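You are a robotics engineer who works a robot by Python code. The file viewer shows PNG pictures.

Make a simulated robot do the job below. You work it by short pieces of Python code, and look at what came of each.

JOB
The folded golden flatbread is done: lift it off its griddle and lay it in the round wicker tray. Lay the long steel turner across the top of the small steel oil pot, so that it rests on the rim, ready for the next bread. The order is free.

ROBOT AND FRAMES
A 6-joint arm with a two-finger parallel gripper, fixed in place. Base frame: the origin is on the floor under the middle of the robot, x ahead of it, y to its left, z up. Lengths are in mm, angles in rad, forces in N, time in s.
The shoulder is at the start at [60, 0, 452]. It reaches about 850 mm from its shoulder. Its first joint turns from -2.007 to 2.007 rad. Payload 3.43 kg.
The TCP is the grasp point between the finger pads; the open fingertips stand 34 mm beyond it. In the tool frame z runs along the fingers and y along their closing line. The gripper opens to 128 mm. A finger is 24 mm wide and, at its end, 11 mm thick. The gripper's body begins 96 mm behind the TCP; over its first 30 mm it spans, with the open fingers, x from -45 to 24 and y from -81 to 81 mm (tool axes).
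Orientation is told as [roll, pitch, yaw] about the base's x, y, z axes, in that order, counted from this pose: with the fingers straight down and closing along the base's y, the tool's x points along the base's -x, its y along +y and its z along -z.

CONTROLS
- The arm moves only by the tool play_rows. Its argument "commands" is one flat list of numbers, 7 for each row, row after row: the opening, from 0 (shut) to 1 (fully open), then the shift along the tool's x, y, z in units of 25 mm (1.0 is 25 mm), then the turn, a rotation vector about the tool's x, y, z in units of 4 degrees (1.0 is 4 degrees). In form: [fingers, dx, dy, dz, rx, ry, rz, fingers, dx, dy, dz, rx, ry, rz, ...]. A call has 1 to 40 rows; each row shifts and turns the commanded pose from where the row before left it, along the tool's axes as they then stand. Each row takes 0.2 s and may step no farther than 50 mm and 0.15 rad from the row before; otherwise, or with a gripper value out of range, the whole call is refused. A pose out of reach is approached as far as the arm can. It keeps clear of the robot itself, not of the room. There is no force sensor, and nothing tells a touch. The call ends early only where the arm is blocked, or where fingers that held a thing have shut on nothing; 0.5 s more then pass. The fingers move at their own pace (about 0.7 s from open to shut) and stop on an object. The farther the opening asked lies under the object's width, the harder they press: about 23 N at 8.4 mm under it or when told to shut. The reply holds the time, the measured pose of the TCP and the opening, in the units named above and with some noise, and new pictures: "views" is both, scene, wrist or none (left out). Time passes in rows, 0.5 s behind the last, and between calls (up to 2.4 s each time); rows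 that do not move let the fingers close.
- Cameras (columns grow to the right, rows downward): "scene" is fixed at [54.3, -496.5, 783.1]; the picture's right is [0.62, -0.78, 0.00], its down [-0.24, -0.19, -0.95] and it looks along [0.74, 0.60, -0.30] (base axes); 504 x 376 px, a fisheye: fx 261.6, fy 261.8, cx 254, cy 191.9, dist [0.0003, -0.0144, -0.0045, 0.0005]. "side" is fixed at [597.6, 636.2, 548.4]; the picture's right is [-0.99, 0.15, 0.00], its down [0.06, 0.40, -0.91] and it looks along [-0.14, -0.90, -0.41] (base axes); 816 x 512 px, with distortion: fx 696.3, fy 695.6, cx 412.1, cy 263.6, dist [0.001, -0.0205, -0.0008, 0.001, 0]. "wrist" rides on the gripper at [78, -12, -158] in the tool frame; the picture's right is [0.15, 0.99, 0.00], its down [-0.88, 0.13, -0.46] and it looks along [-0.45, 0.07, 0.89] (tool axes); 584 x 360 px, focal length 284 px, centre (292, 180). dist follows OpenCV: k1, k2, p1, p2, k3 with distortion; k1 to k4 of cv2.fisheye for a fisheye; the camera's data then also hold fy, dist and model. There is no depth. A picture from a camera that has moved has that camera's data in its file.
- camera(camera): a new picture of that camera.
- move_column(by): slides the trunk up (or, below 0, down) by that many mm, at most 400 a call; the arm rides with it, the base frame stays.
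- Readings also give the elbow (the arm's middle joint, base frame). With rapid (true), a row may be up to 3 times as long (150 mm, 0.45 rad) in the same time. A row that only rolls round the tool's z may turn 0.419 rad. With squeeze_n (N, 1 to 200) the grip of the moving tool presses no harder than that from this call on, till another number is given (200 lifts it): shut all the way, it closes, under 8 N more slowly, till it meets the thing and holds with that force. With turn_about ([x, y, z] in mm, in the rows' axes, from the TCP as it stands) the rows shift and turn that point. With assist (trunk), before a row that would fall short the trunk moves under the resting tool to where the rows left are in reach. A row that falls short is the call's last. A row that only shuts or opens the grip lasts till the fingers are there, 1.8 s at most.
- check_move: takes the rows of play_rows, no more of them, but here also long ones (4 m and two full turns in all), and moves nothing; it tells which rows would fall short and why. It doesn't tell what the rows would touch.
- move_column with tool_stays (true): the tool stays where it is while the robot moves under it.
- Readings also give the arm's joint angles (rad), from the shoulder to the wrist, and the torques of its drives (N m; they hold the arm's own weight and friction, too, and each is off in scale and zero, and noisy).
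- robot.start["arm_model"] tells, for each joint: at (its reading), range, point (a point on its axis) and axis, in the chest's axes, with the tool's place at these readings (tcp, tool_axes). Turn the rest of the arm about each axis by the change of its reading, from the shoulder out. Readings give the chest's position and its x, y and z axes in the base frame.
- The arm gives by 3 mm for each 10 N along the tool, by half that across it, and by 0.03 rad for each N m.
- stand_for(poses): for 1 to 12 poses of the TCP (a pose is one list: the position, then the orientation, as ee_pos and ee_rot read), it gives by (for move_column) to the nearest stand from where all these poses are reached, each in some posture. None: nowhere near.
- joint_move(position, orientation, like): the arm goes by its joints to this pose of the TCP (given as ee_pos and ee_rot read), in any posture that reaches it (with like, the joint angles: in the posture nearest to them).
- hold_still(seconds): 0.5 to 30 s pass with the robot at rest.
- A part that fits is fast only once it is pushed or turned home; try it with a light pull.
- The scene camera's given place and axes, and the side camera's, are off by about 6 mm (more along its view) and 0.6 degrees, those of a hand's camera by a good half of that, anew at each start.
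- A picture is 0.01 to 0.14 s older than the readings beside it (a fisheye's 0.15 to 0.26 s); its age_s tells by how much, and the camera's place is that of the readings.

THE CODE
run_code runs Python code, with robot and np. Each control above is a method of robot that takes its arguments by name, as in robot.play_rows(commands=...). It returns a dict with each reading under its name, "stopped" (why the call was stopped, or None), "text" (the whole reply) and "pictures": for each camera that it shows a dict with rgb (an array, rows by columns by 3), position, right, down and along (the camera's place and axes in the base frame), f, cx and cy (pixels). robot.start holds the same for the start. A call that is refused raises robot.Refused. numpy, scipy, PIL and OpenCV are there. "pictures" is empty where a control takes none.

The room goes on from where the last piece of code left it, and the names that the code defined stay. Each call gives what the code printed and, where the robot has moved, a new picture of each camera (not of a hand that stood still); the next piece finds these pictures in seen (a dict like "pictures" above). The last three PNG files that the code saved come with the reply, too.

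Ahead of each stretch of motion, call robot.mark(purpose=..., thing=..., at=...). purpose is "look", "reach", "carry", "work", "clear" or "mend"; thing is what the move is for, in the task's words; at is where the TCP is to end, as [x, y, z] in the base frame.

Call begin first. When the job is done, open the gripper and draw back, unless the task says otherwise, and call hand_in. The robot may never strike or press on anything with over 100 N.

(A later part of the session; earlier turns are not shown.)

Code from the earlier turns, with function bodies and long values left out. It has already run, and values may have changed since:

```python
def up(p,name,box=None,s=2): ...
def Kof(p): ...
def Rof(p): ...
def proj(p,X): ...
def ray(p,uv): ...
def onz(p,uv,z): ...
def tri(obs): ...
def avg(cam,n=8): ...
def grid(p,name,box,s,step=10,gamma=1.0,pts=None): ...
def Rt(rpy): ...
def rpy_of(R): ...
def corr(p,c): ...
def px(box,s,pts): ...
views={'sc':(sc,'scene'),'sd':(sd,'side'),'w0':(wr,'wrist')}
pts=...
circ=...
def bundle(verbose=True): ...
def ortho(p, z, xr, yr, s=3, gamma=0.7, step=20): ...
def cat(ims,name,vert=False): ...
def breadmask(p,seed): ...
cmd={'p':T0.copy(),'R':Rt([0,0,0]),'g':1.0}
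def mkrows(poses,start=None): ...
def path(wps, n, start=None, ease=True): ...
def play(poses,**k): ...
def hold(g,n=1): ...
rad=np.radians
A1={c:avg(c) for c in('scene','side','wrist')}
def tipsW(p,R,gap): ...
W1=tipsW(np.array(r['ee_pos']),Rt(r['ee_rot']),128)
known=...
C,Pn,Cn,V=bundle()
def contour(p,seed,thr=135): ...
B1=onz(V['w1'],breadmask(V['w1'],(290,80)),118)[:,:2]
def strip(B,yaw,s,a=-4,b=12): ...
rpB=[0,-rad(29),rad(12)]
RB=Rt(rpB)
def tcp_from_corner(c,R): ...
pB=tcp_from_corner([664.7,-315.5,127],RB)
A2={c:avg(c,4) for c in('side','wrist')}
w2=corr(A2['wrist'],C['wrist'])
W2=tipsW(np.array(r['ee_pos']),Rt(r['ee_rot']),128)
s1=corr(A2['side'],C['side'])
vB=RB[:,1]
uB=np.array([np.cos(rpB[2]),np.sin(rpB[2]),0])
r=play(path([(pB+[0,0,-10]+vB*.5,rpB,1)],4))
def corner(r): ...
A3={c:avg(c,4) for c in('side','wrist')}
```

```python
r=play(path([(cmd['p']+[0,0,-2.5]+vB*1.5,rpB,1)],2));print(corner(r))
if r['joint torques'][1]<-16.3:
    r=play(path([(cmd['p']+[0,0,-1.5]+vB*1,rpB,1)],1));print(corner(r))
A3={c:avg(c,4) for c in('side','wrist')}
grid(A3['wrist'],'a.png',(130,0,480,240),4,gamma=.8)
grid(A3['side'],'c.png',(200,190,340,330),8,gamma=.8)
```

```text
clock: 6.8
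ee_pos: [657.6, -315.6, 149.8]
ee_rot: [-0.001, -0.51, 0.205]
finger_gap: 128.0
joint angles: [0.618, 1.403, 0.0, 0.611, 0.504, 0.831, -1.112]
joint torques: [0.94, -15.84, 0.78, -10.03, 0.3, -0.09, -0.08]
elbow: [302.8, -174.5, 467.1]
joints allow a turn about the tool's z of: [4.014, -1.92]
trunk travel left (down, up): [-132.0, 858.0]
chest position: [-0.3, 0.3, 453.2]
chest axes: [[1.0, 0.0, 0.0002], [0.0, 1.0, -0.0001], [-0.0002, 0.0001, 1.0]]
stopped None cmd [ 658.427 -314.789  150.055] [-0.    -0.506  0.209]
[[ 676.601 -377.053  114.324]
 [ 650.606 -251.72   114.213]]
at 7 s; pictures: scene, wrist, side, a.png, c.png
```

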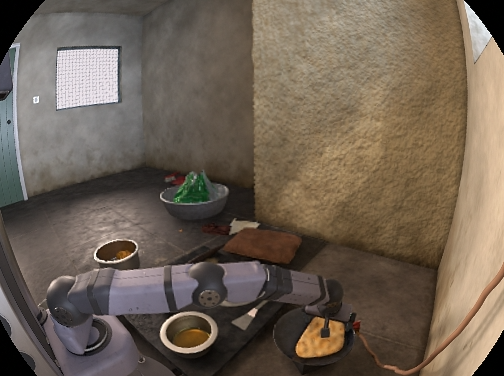

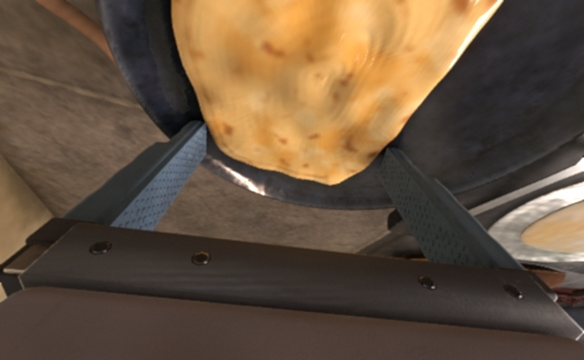

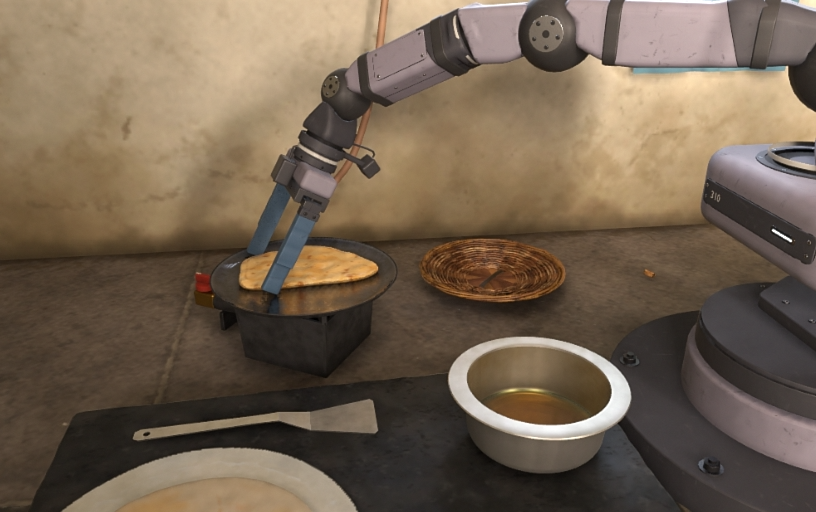

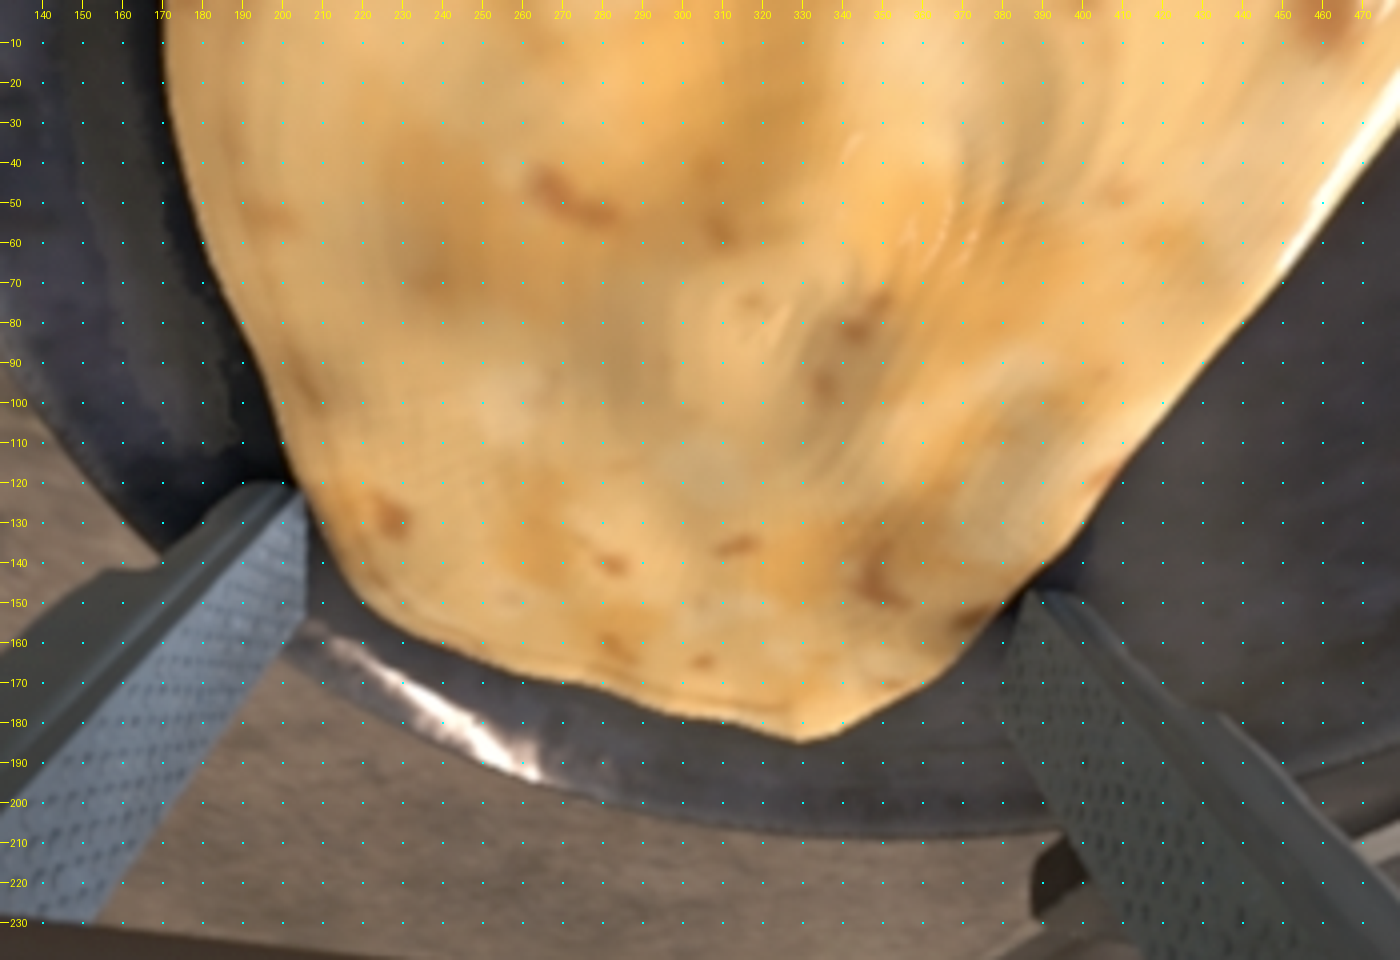

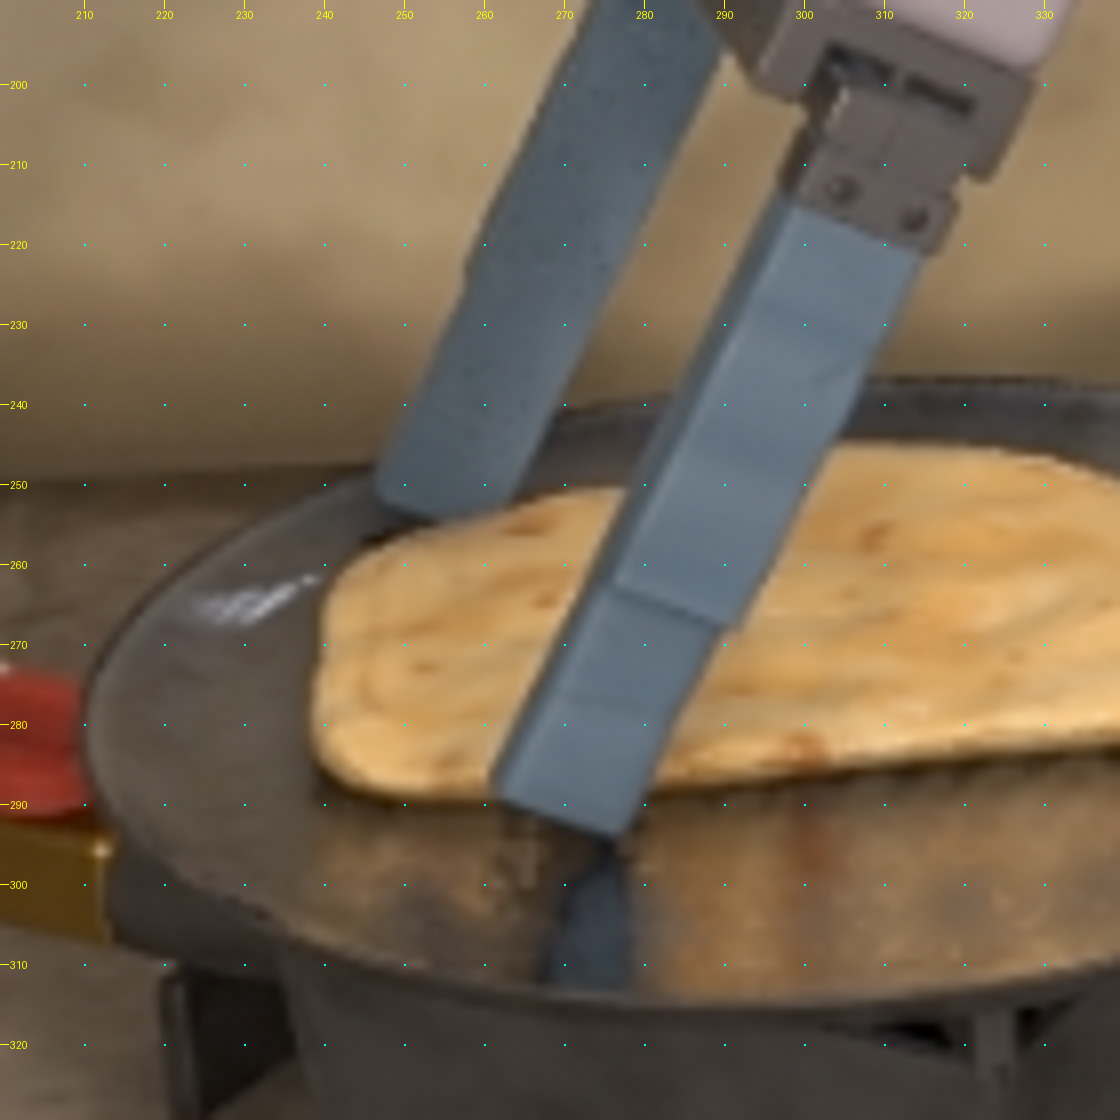

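```python
rpB2=[0,-rad(29),rad(13.5)]
r=play(path([(cmd['p']+[0,0,-1.8]+vB*7-uB*2.5,rpB2,1)],4));print(corner(r))
A3={c:avg(c,3) for c in('side','wrist')}
grid(A3['wrist'],'a.png',(130,0,480,240),4,gamma=.8)
if r['joint torques'][1]<-14:
    r=play(hold(0.75),squeeze_n=15);print(corner(r))
A4={c:avg(c,3) for c in('side','wrist')}
grid(A4['wrist'],'b.png',(130,0,480,240),4,gamma=.8)
grid(A4['side'],'c.png',(200,190,400,330),7,gamma=.8)
```

```text
clock: 7.8
ee_pos: [655.7, -310.3, 149.6]
ee_rot: [-0.002, -0.507, 0.233]
finger_gap: 127.6
joint angles: [0.616, 1.379, 0.0, 0.66, 0.522, 0.82, -1.155]
joint torques: [0.54, -14.42, 0.45, -8.16, 0.15, 0.23, -0.12]
elbow: [304.6, -171.7, 475.9]
joints allow a turn about the tool's z of: [4.189, -1.745]
trunk travel left (down, up): [-132.0, 858.0]
chest position: [-0.3, 0.3, 453.2]
chest axes: [[1.0, 0.0, 0.0004], [0.0, 1.0, -0.0001], [-0.0004, 0.0001, 1.0]]
stopped None cmd [ 654.526 -308.461  148.255] [-0.    -0.506  0.236]
[[ 676.242 -371.067  114.162]
 [ 646.901 -246.886  113.939]]
clock: 9.1
ee_pos: [654.8, -308.7, 149.4]
ee_rot: [0.0, -0.509, 0.233]
finger_gap: 96.4
joint angles: [0.618, 1.374, 0.0, 0.674, 0.529, 0.815, -1.164]
joint torques: [0.53, -14.23, 0.63, -7.66, 0.15, -0.22, -0.08]
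elbow: [303.6, -174.1, 475.1]
joints allow a turn about the tool's z of: [4.189, -1.745]
trunk travel left (down, up): [-132.0, 858.0]
chest position: [-0.4, 0.4, 453.2]
chest axes: [[1.0, 0.0, 0.0005], [0.0, 1.0, -0.0002], [-0.0005, 0.0002, 1.0]]
stopped None cmd [ 654.526 -308.461  148.255] [-0.    -0.506  0.236]
[[ 671.854 -354.191  113.862]
 [ 649.596 -260.396  113.862]]
at 9 s; pictures: scene, wrist, side, a.png, b.png, c.png
```

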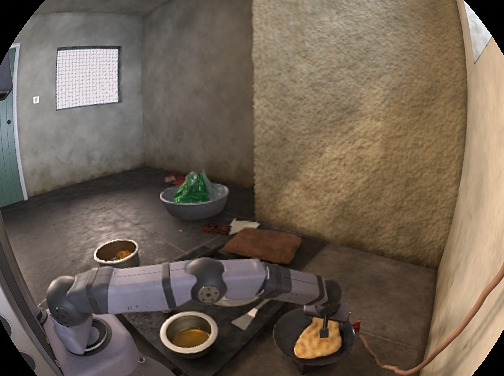

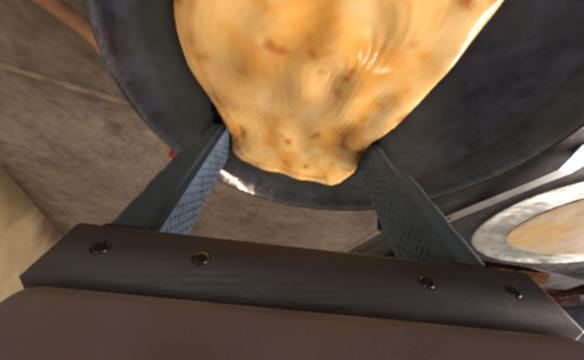

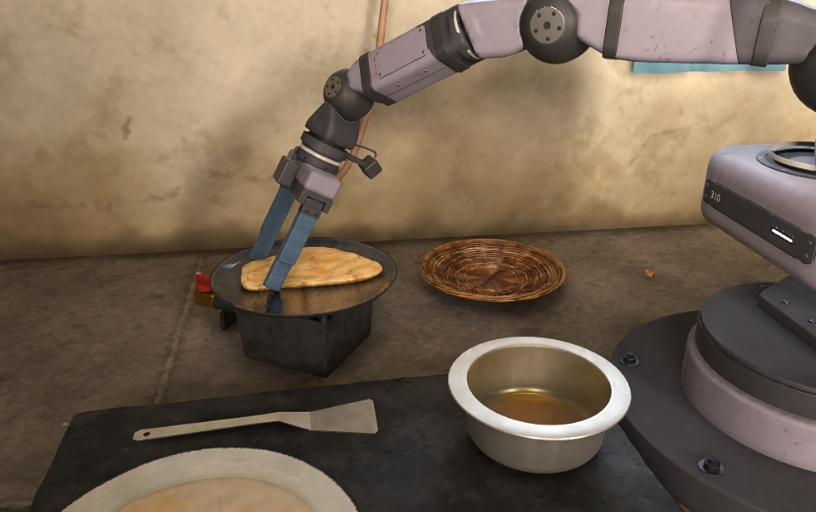

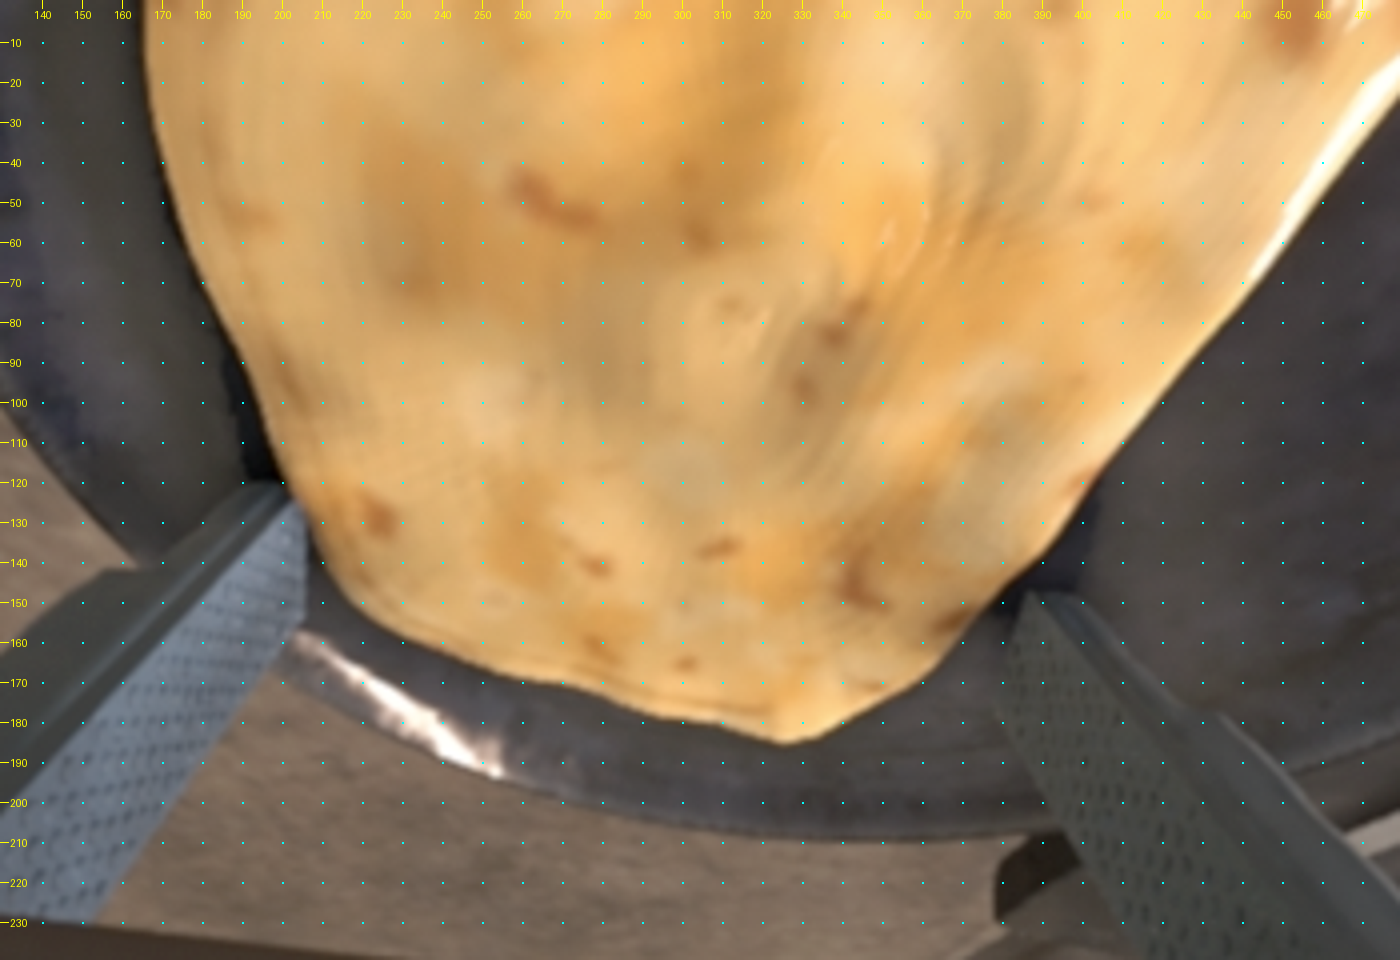

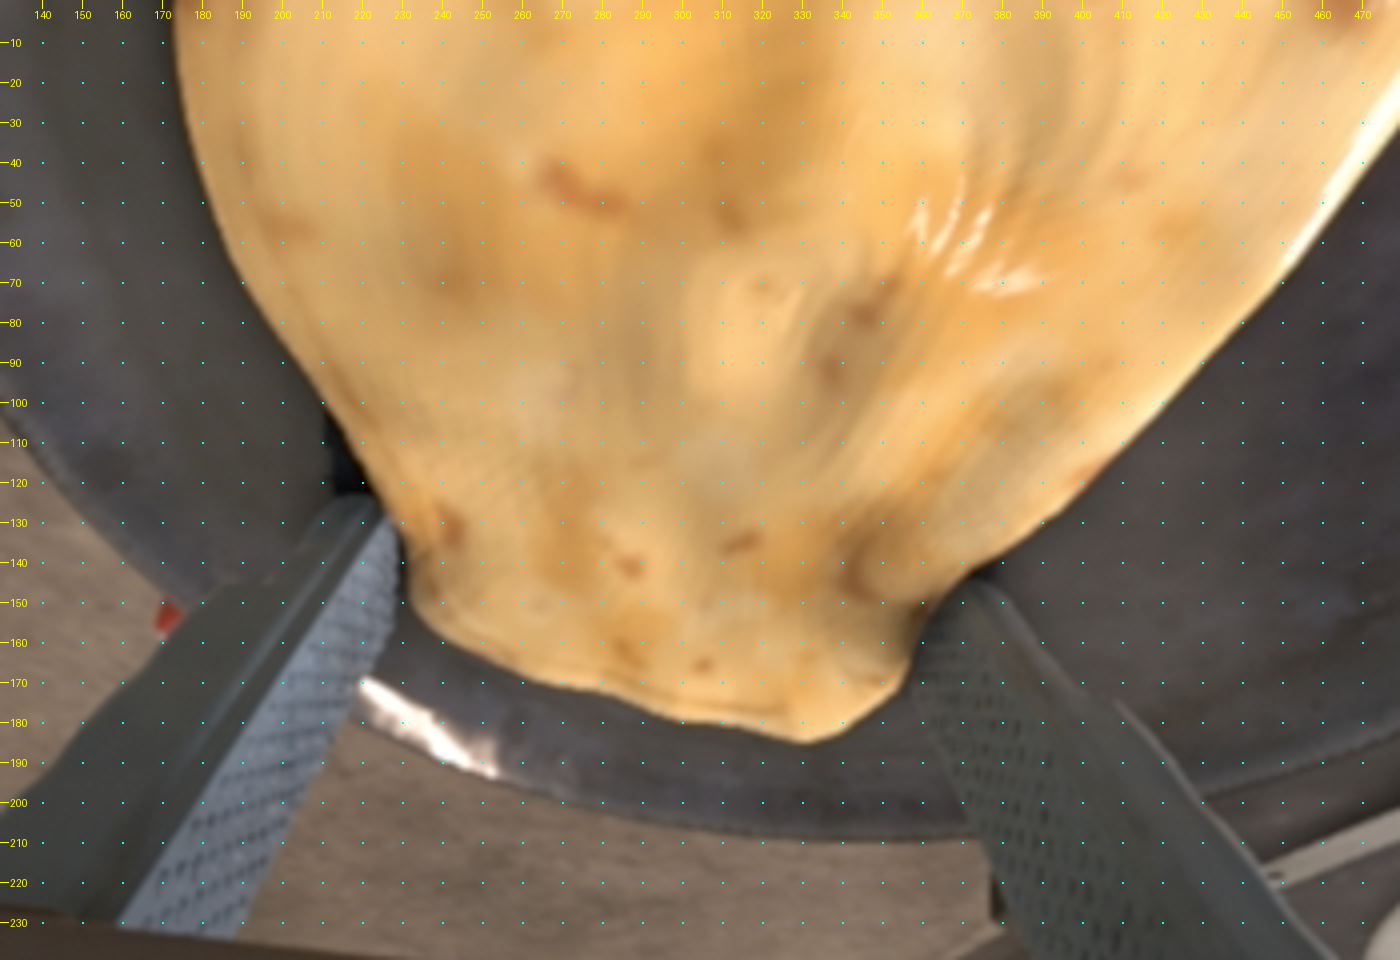

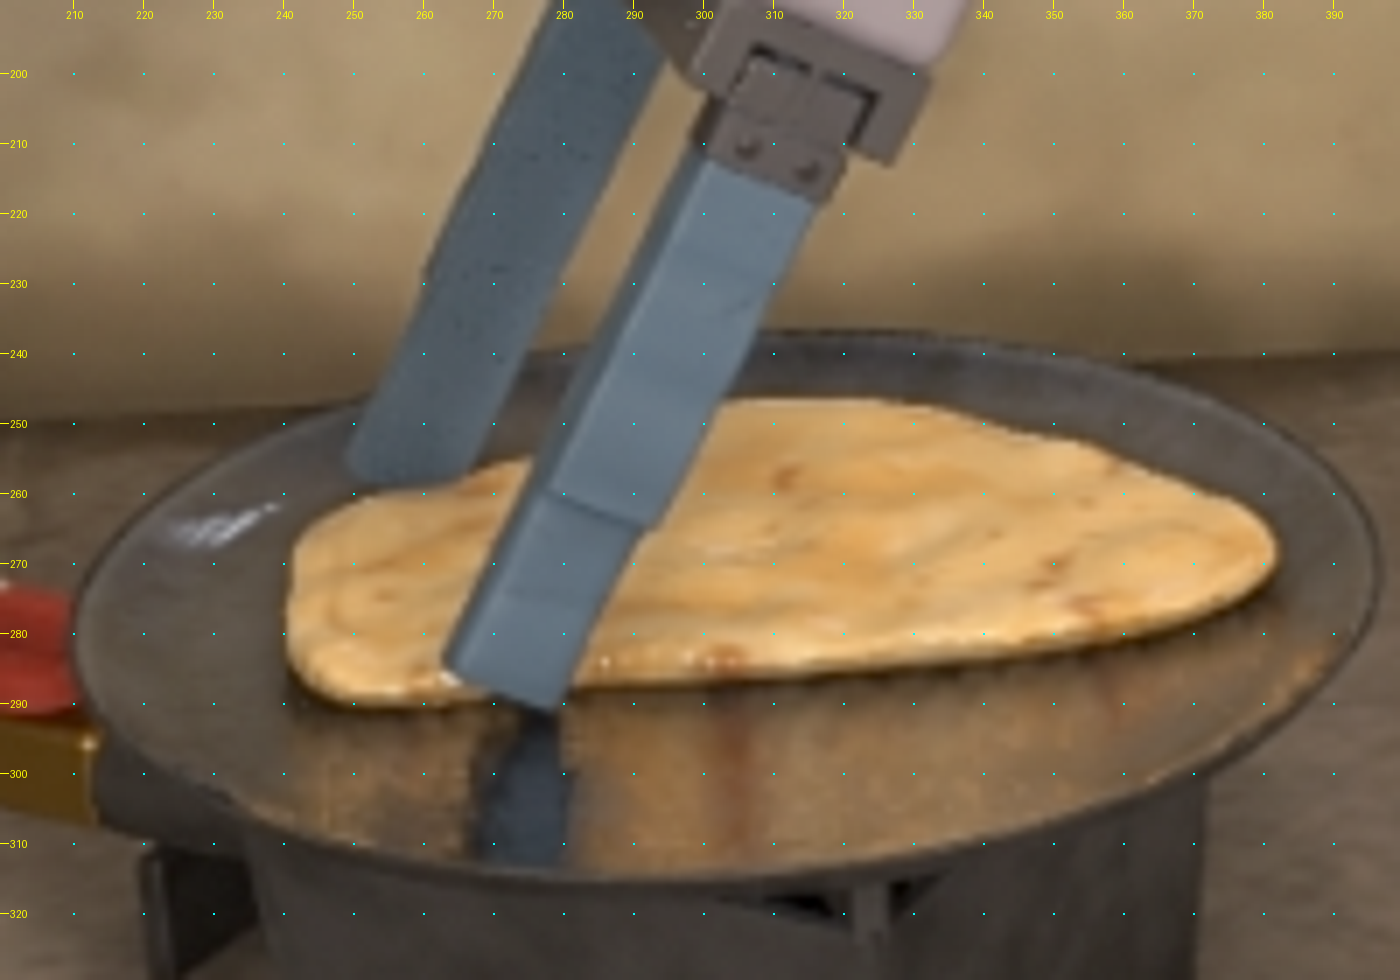

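```python
p=cmd['p']+[0,0,.5]
r=play([(p,cmd['R'],g) for g in(.68,.6,.52,.45)],squeeze_n=12);print(corner(r))
def shots(sbox=(200,190,400,330),ss=7,n=3):
    A={c:avg(c,n) for c in('side','wrist')}
    grid(A['wrist'],'b.png',(110,0,500,260),3.5,gamma=.8,step=20)
    grid(A['side'],'c.png',sbox,ss,gamma=.8);return A
A4=shots()
```

```text
clock: 12.6
ee_pos: [654.9, -308.9, 149.4]
ee_rot: [0.0, -0.507, 0.235]
finger_gap: 59.9
joint angles: [0.616, 1.375, 0.0, 0.667, 0.525, 0.819, -1.161]
joint torques: [1.07, -13.15, 0.32, -8.31, 0.09, -0.02, -0.03]
elbow: [303.0, -169.4, 475.3]
joints allow a turn about the tool's z of: [4.189, -1.745]
trunk travel left (down, up): [-132.0, 858.0]
chest position: [-0.4, 0.4, 453.1]
chest axes: [[1.0, 0.0, 0.0005], [0.0, 1.0, -0.0002], [-0.0005, 0.0002, 1.0]]
stopped None cmd [ 654.526 -308.461  148.755] [-0.    -0.506  0.236]
[[ 667.727 -336.625  113.85 ]
 [ 653.779 -278.372  113.85 ]]
at 13 s; pictures: scene, wrist, side, b.png, c.png
```

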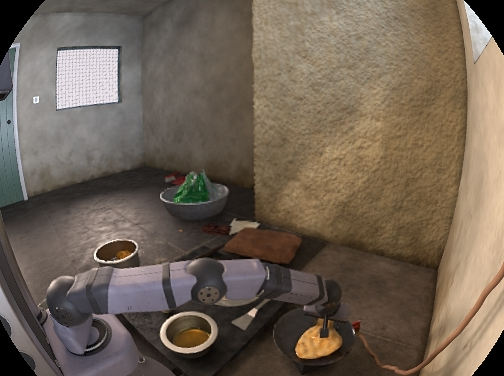

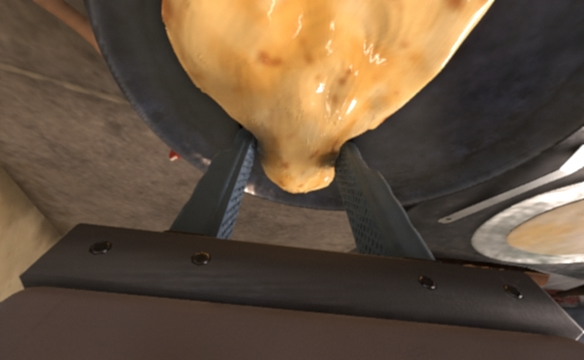

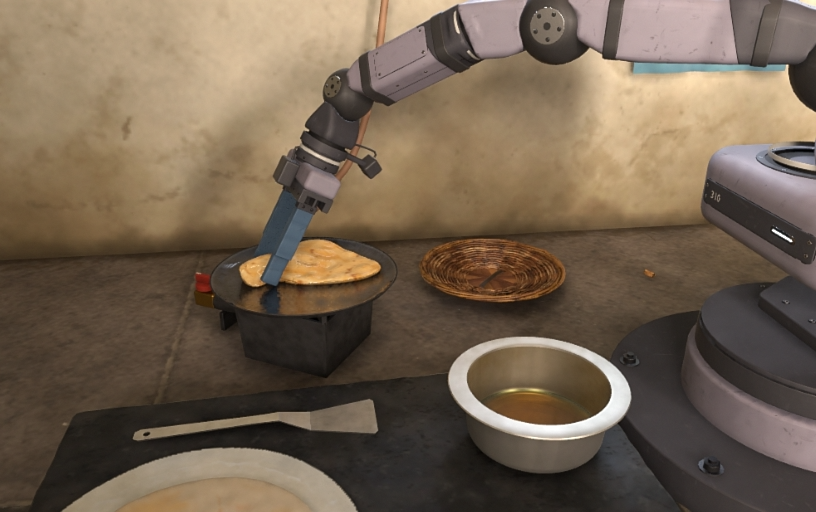

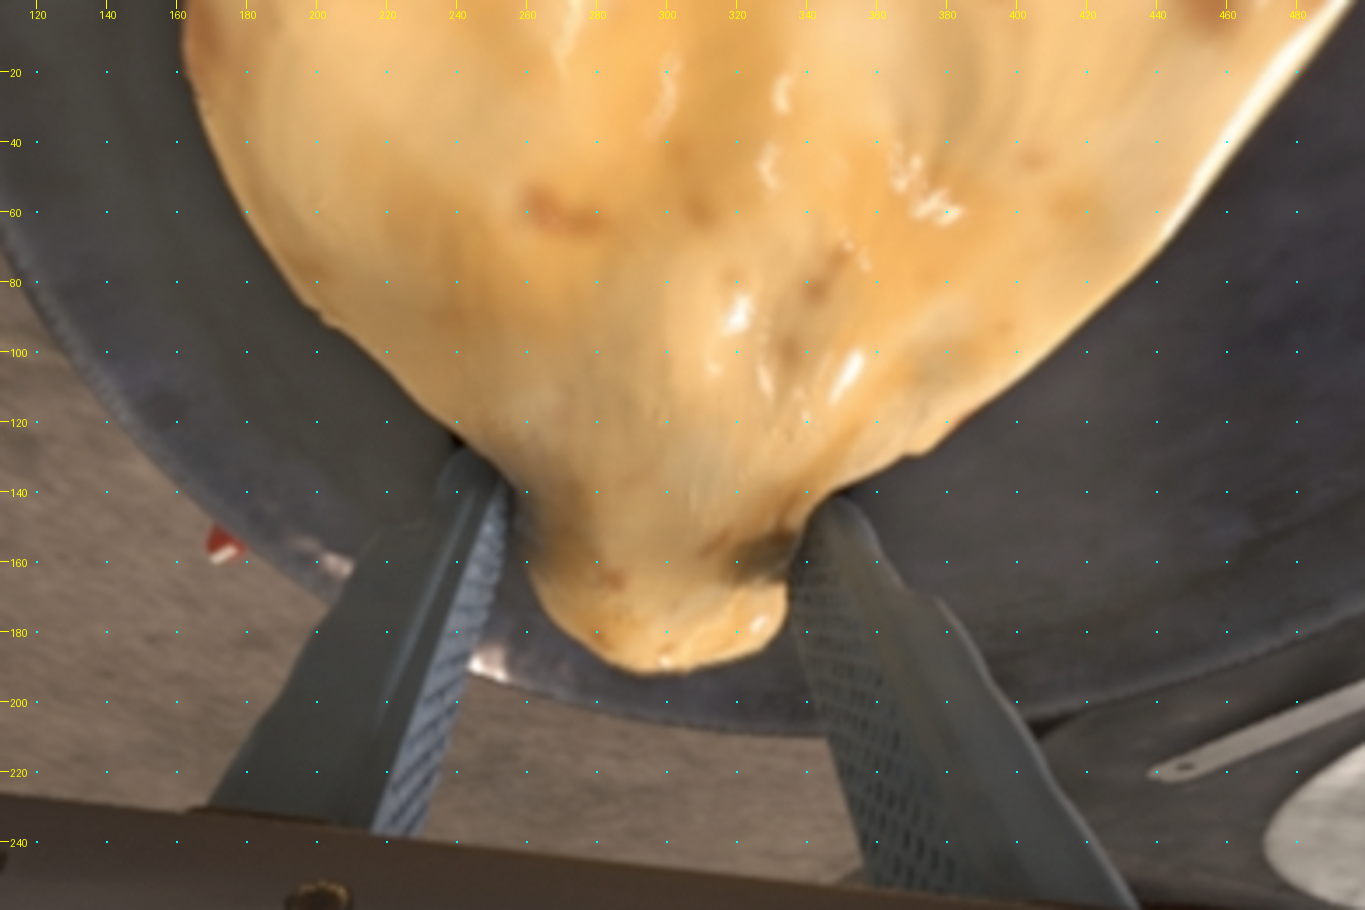

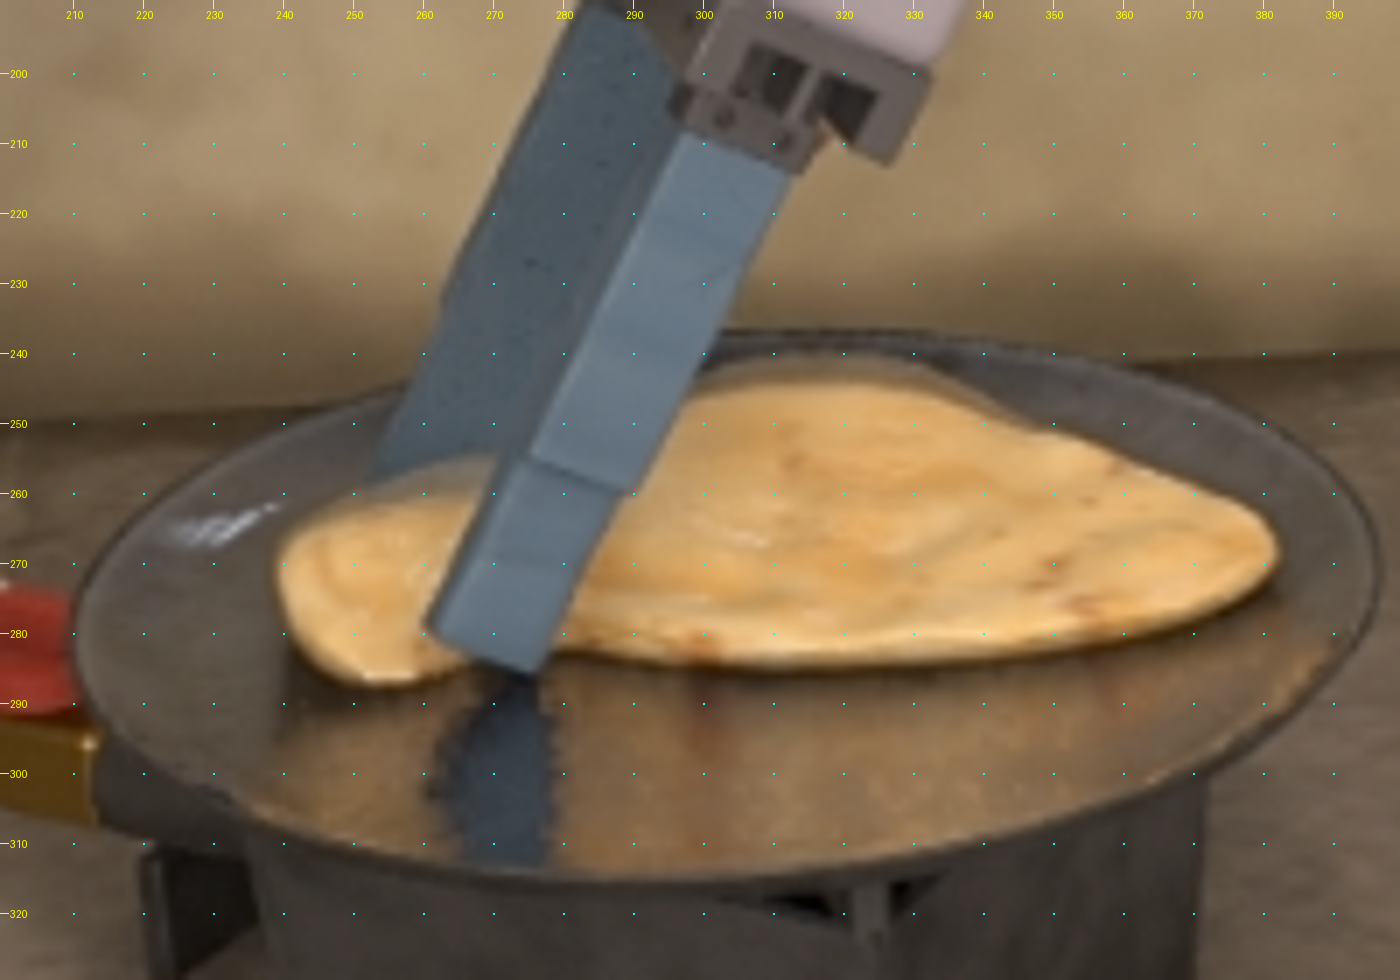

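```python
A4=shots(n=2)
grid(avg('scene',3),'a.png',(260,290,370,376),10,gamma=.8)
```

```text
at 13 s; pictures: b.png, c.png, a.png
```

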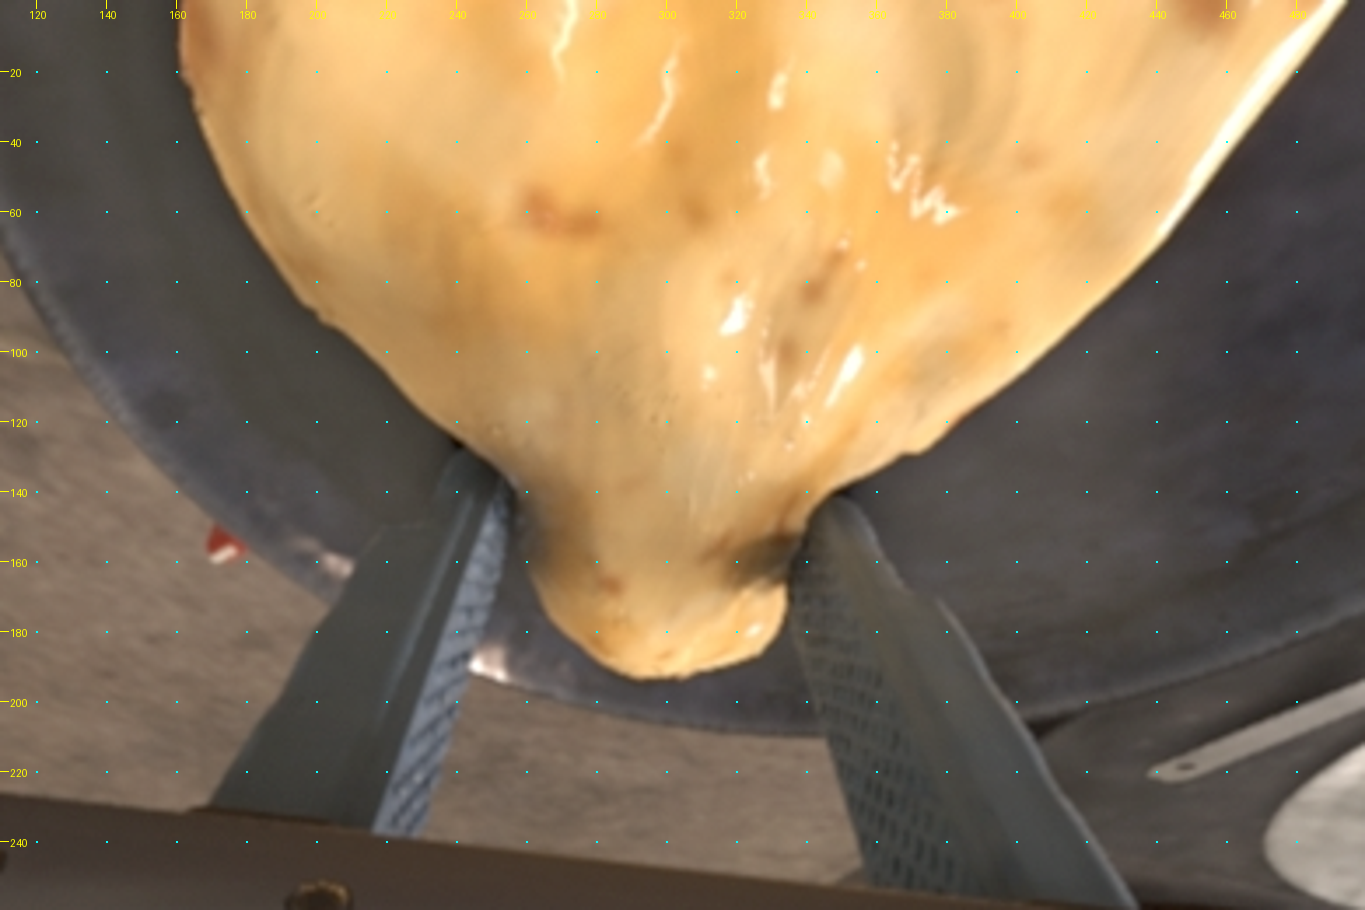

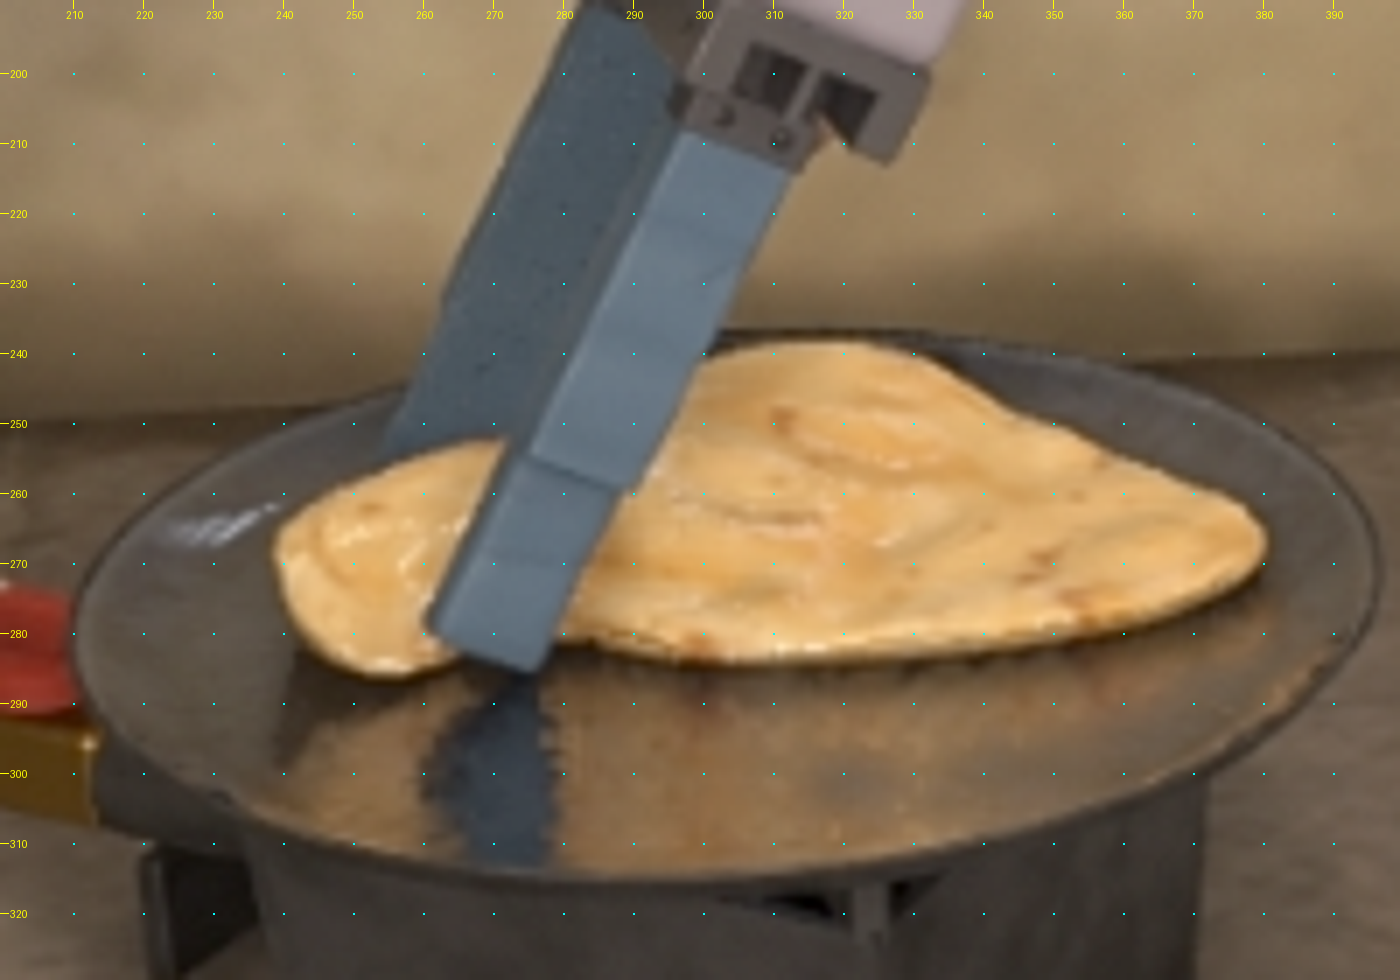

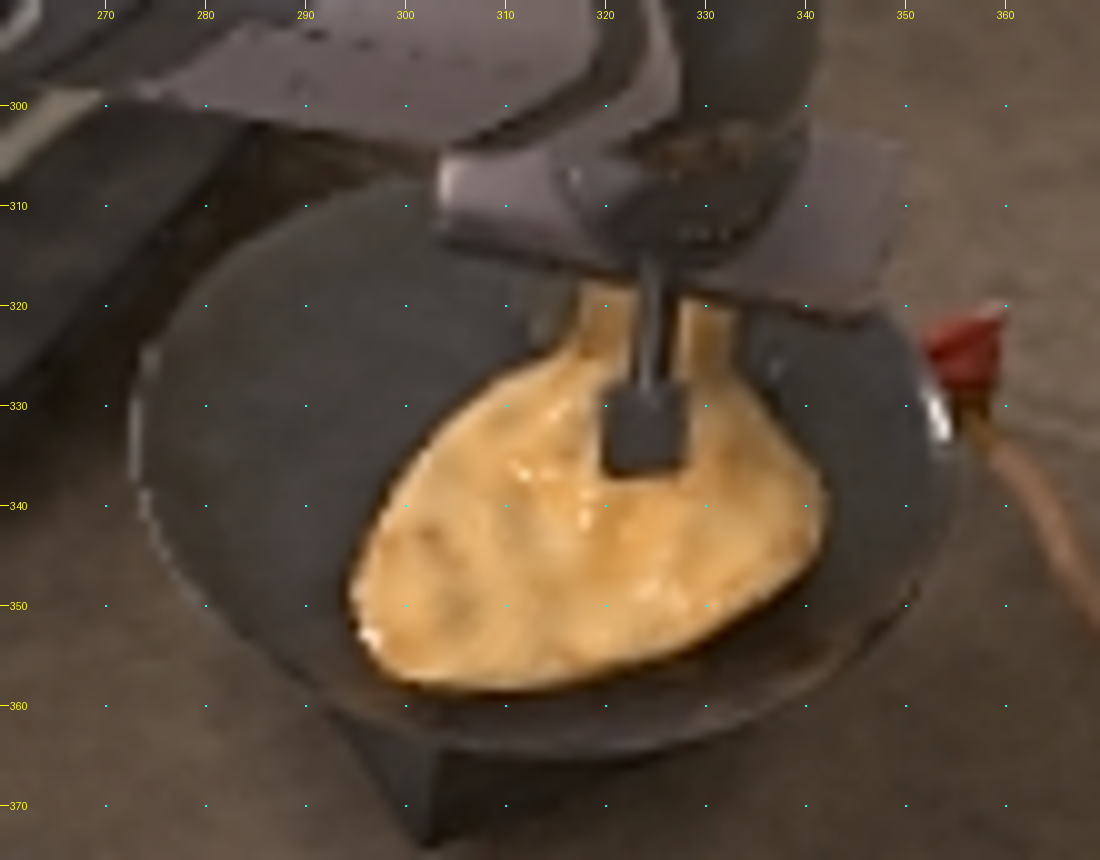

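```python
robot.mark(purpose='carry',thing='folded golden flatbread',at=[325,-512,60])
r=play(path([(cmd['p']+[-4,0,25],rpB2,.45),(cmd['p']+[-20,-2,65],[0,-rad(27),rad(12)],.45)],7));print(corner(r))
A5=shots((190,150,420,330),6,n=1)
```

```text
clock: 14.7
ee_pos: [635.0, -309.9, 214.3]
ee_rot: [-0.001, -0.469, 0.213]
finger_gap: 58.1
joint angles: [0.625, 1.148, 0.0, 0.888, 0.471, 0.834, -1.108]
joint torques: [0.46, -15.93, 0.54, -10.14, 0.3, -0.34, 0.04]
elbow: [289.9, -167.8, 542.1]
joints allow a turn about the tool's z of: [4.014, -1.92]
trunk travel left (down, up): [-132.0, 858.0]
chest position: [-0.2, 0.3, 453.1]
chest axes: [[1.0, 0.0, 0.0], [0.0, 1.0, -0.0001], [0.0, 0.0001, 1.0]]
stopped None cmd [ 634.526 -310.461  213.755] [-0.    -0.471  0.209]
[[ 645.693 -337.344  178.573]
 [ 633.437 -280.551  178.521]]
at 15 s; pictures: scene, wrist, side, b.png, c.png
```

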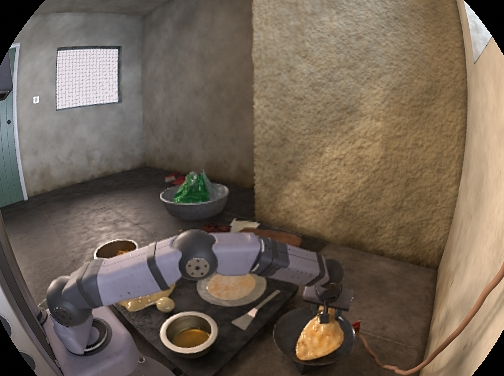

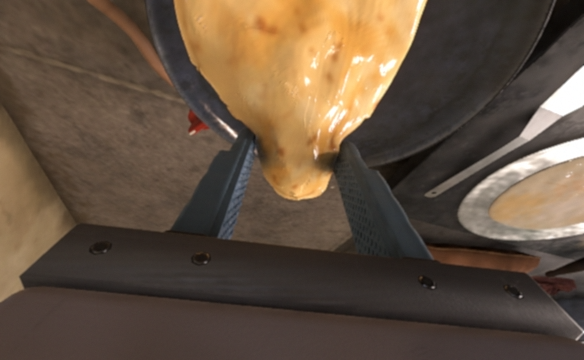

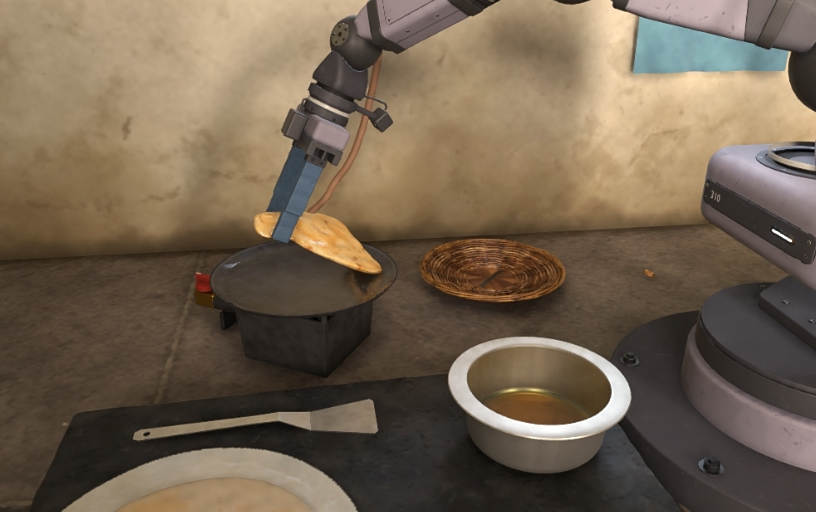

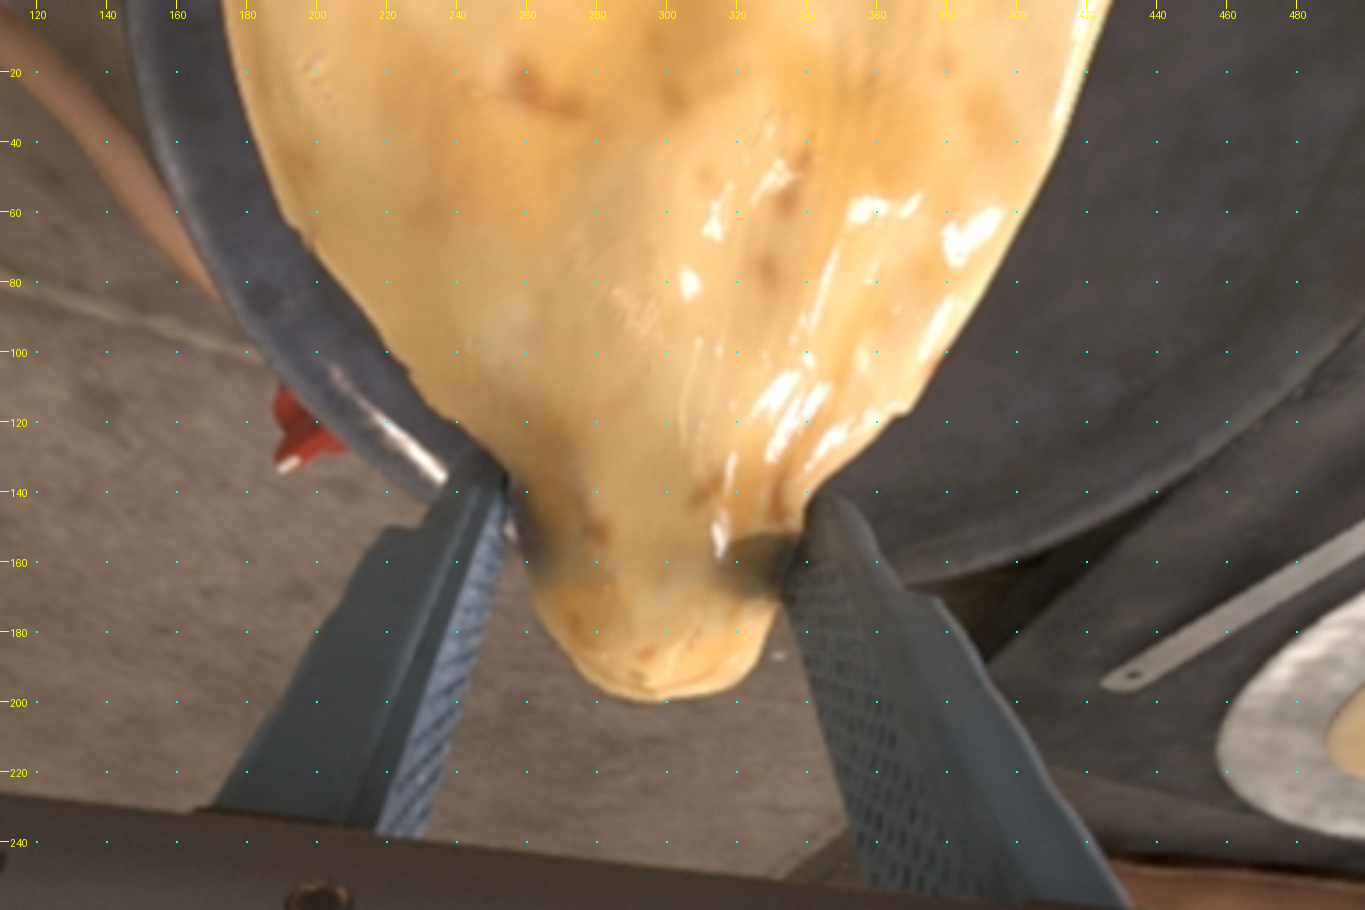

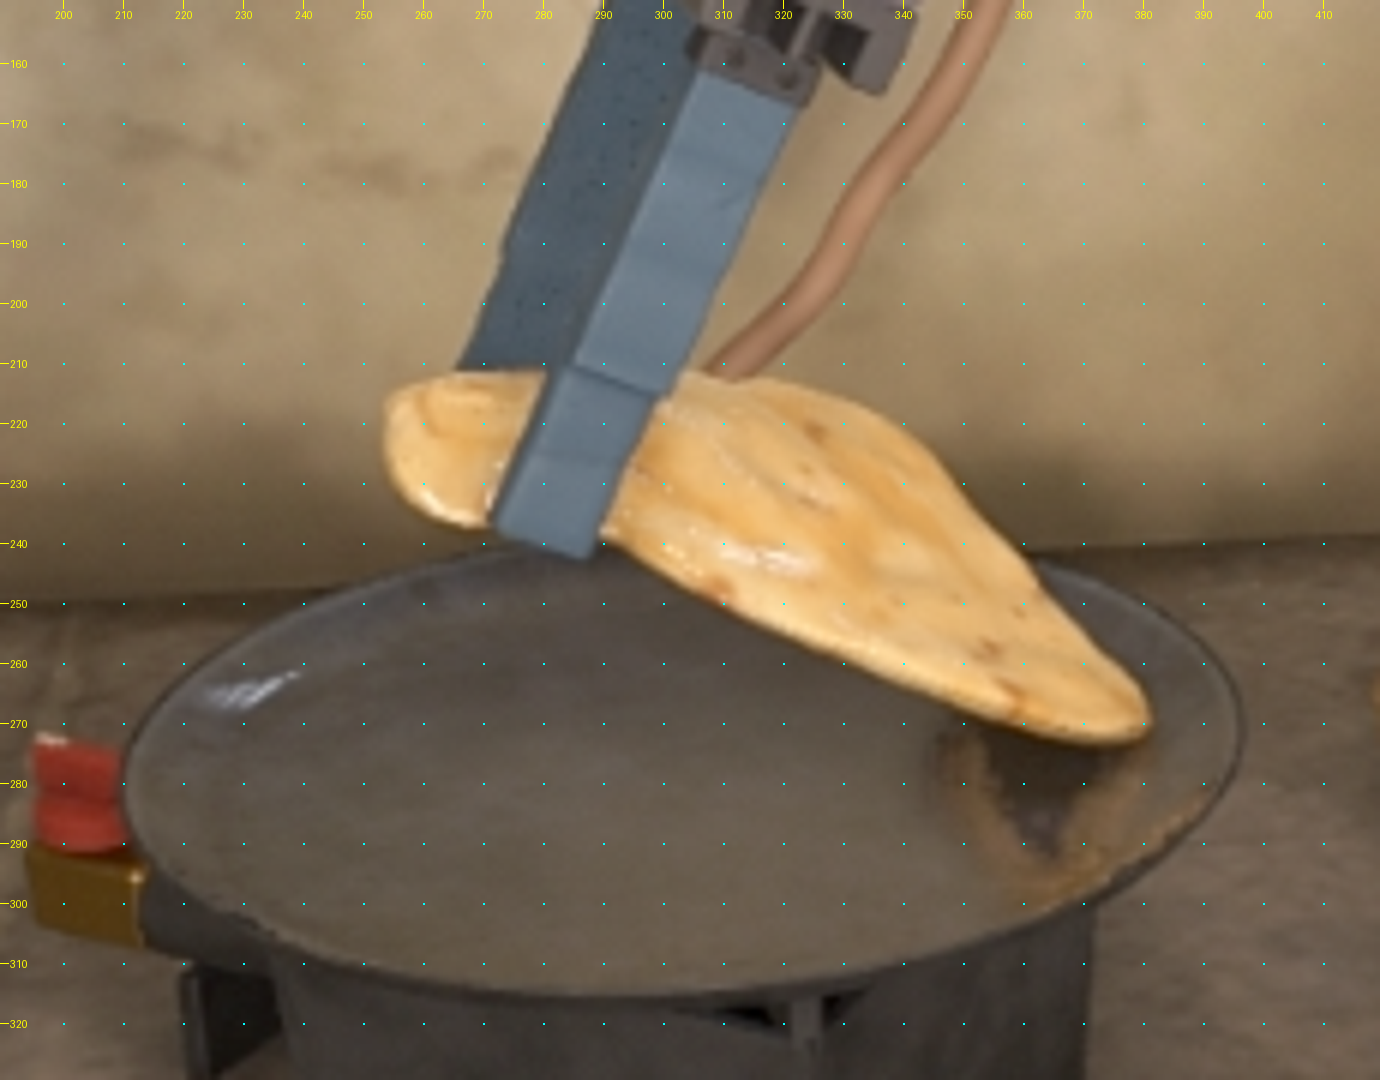

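```python
ps=path([(cmd['p']+[-8,0,12],[0,-rad(27),rad(12)],.25)],4)
r=play(ps);print(corner(r))
A5=shots((190,150,420,330),6,n=1)
```

```text
clock: 16.0
ee_pos: [626.2, -311.7, 225.6]
ee_rot: [0.002, -0.474, 0.207]
finger_gap: 35.4
joint angles: [0.635, 1.093, 0.0, 0.956, 0.482, 0.827, -1.126]
joint torques: [0.51, -15.82, 0.44, -10.19, 0.27, -0.18, -0.03]
elbow: [284.7, -165.6, 559.7]
joints allow a turn about the tool's z of: [4.014, -1.745]
trunk travel left (down, up): [-132.0, 858.0]
chest position: [-0.2, 0.3, 453.1]
chest axes: [[1.0, 0.0, -0.0001], [0.0, 1.0, 0.0001], [0.0001, -0.0001, 1.0]]
stopped None cmd [ 626.526 -310.461  225.755] [ 0.    -0.471  0.209]
[[ 634.578 -327.957  189.84 ]
 [ 627.271 -293.319  189.903]]
at 16 s; pictures: scene, wrist, side, b.png, c.png
```

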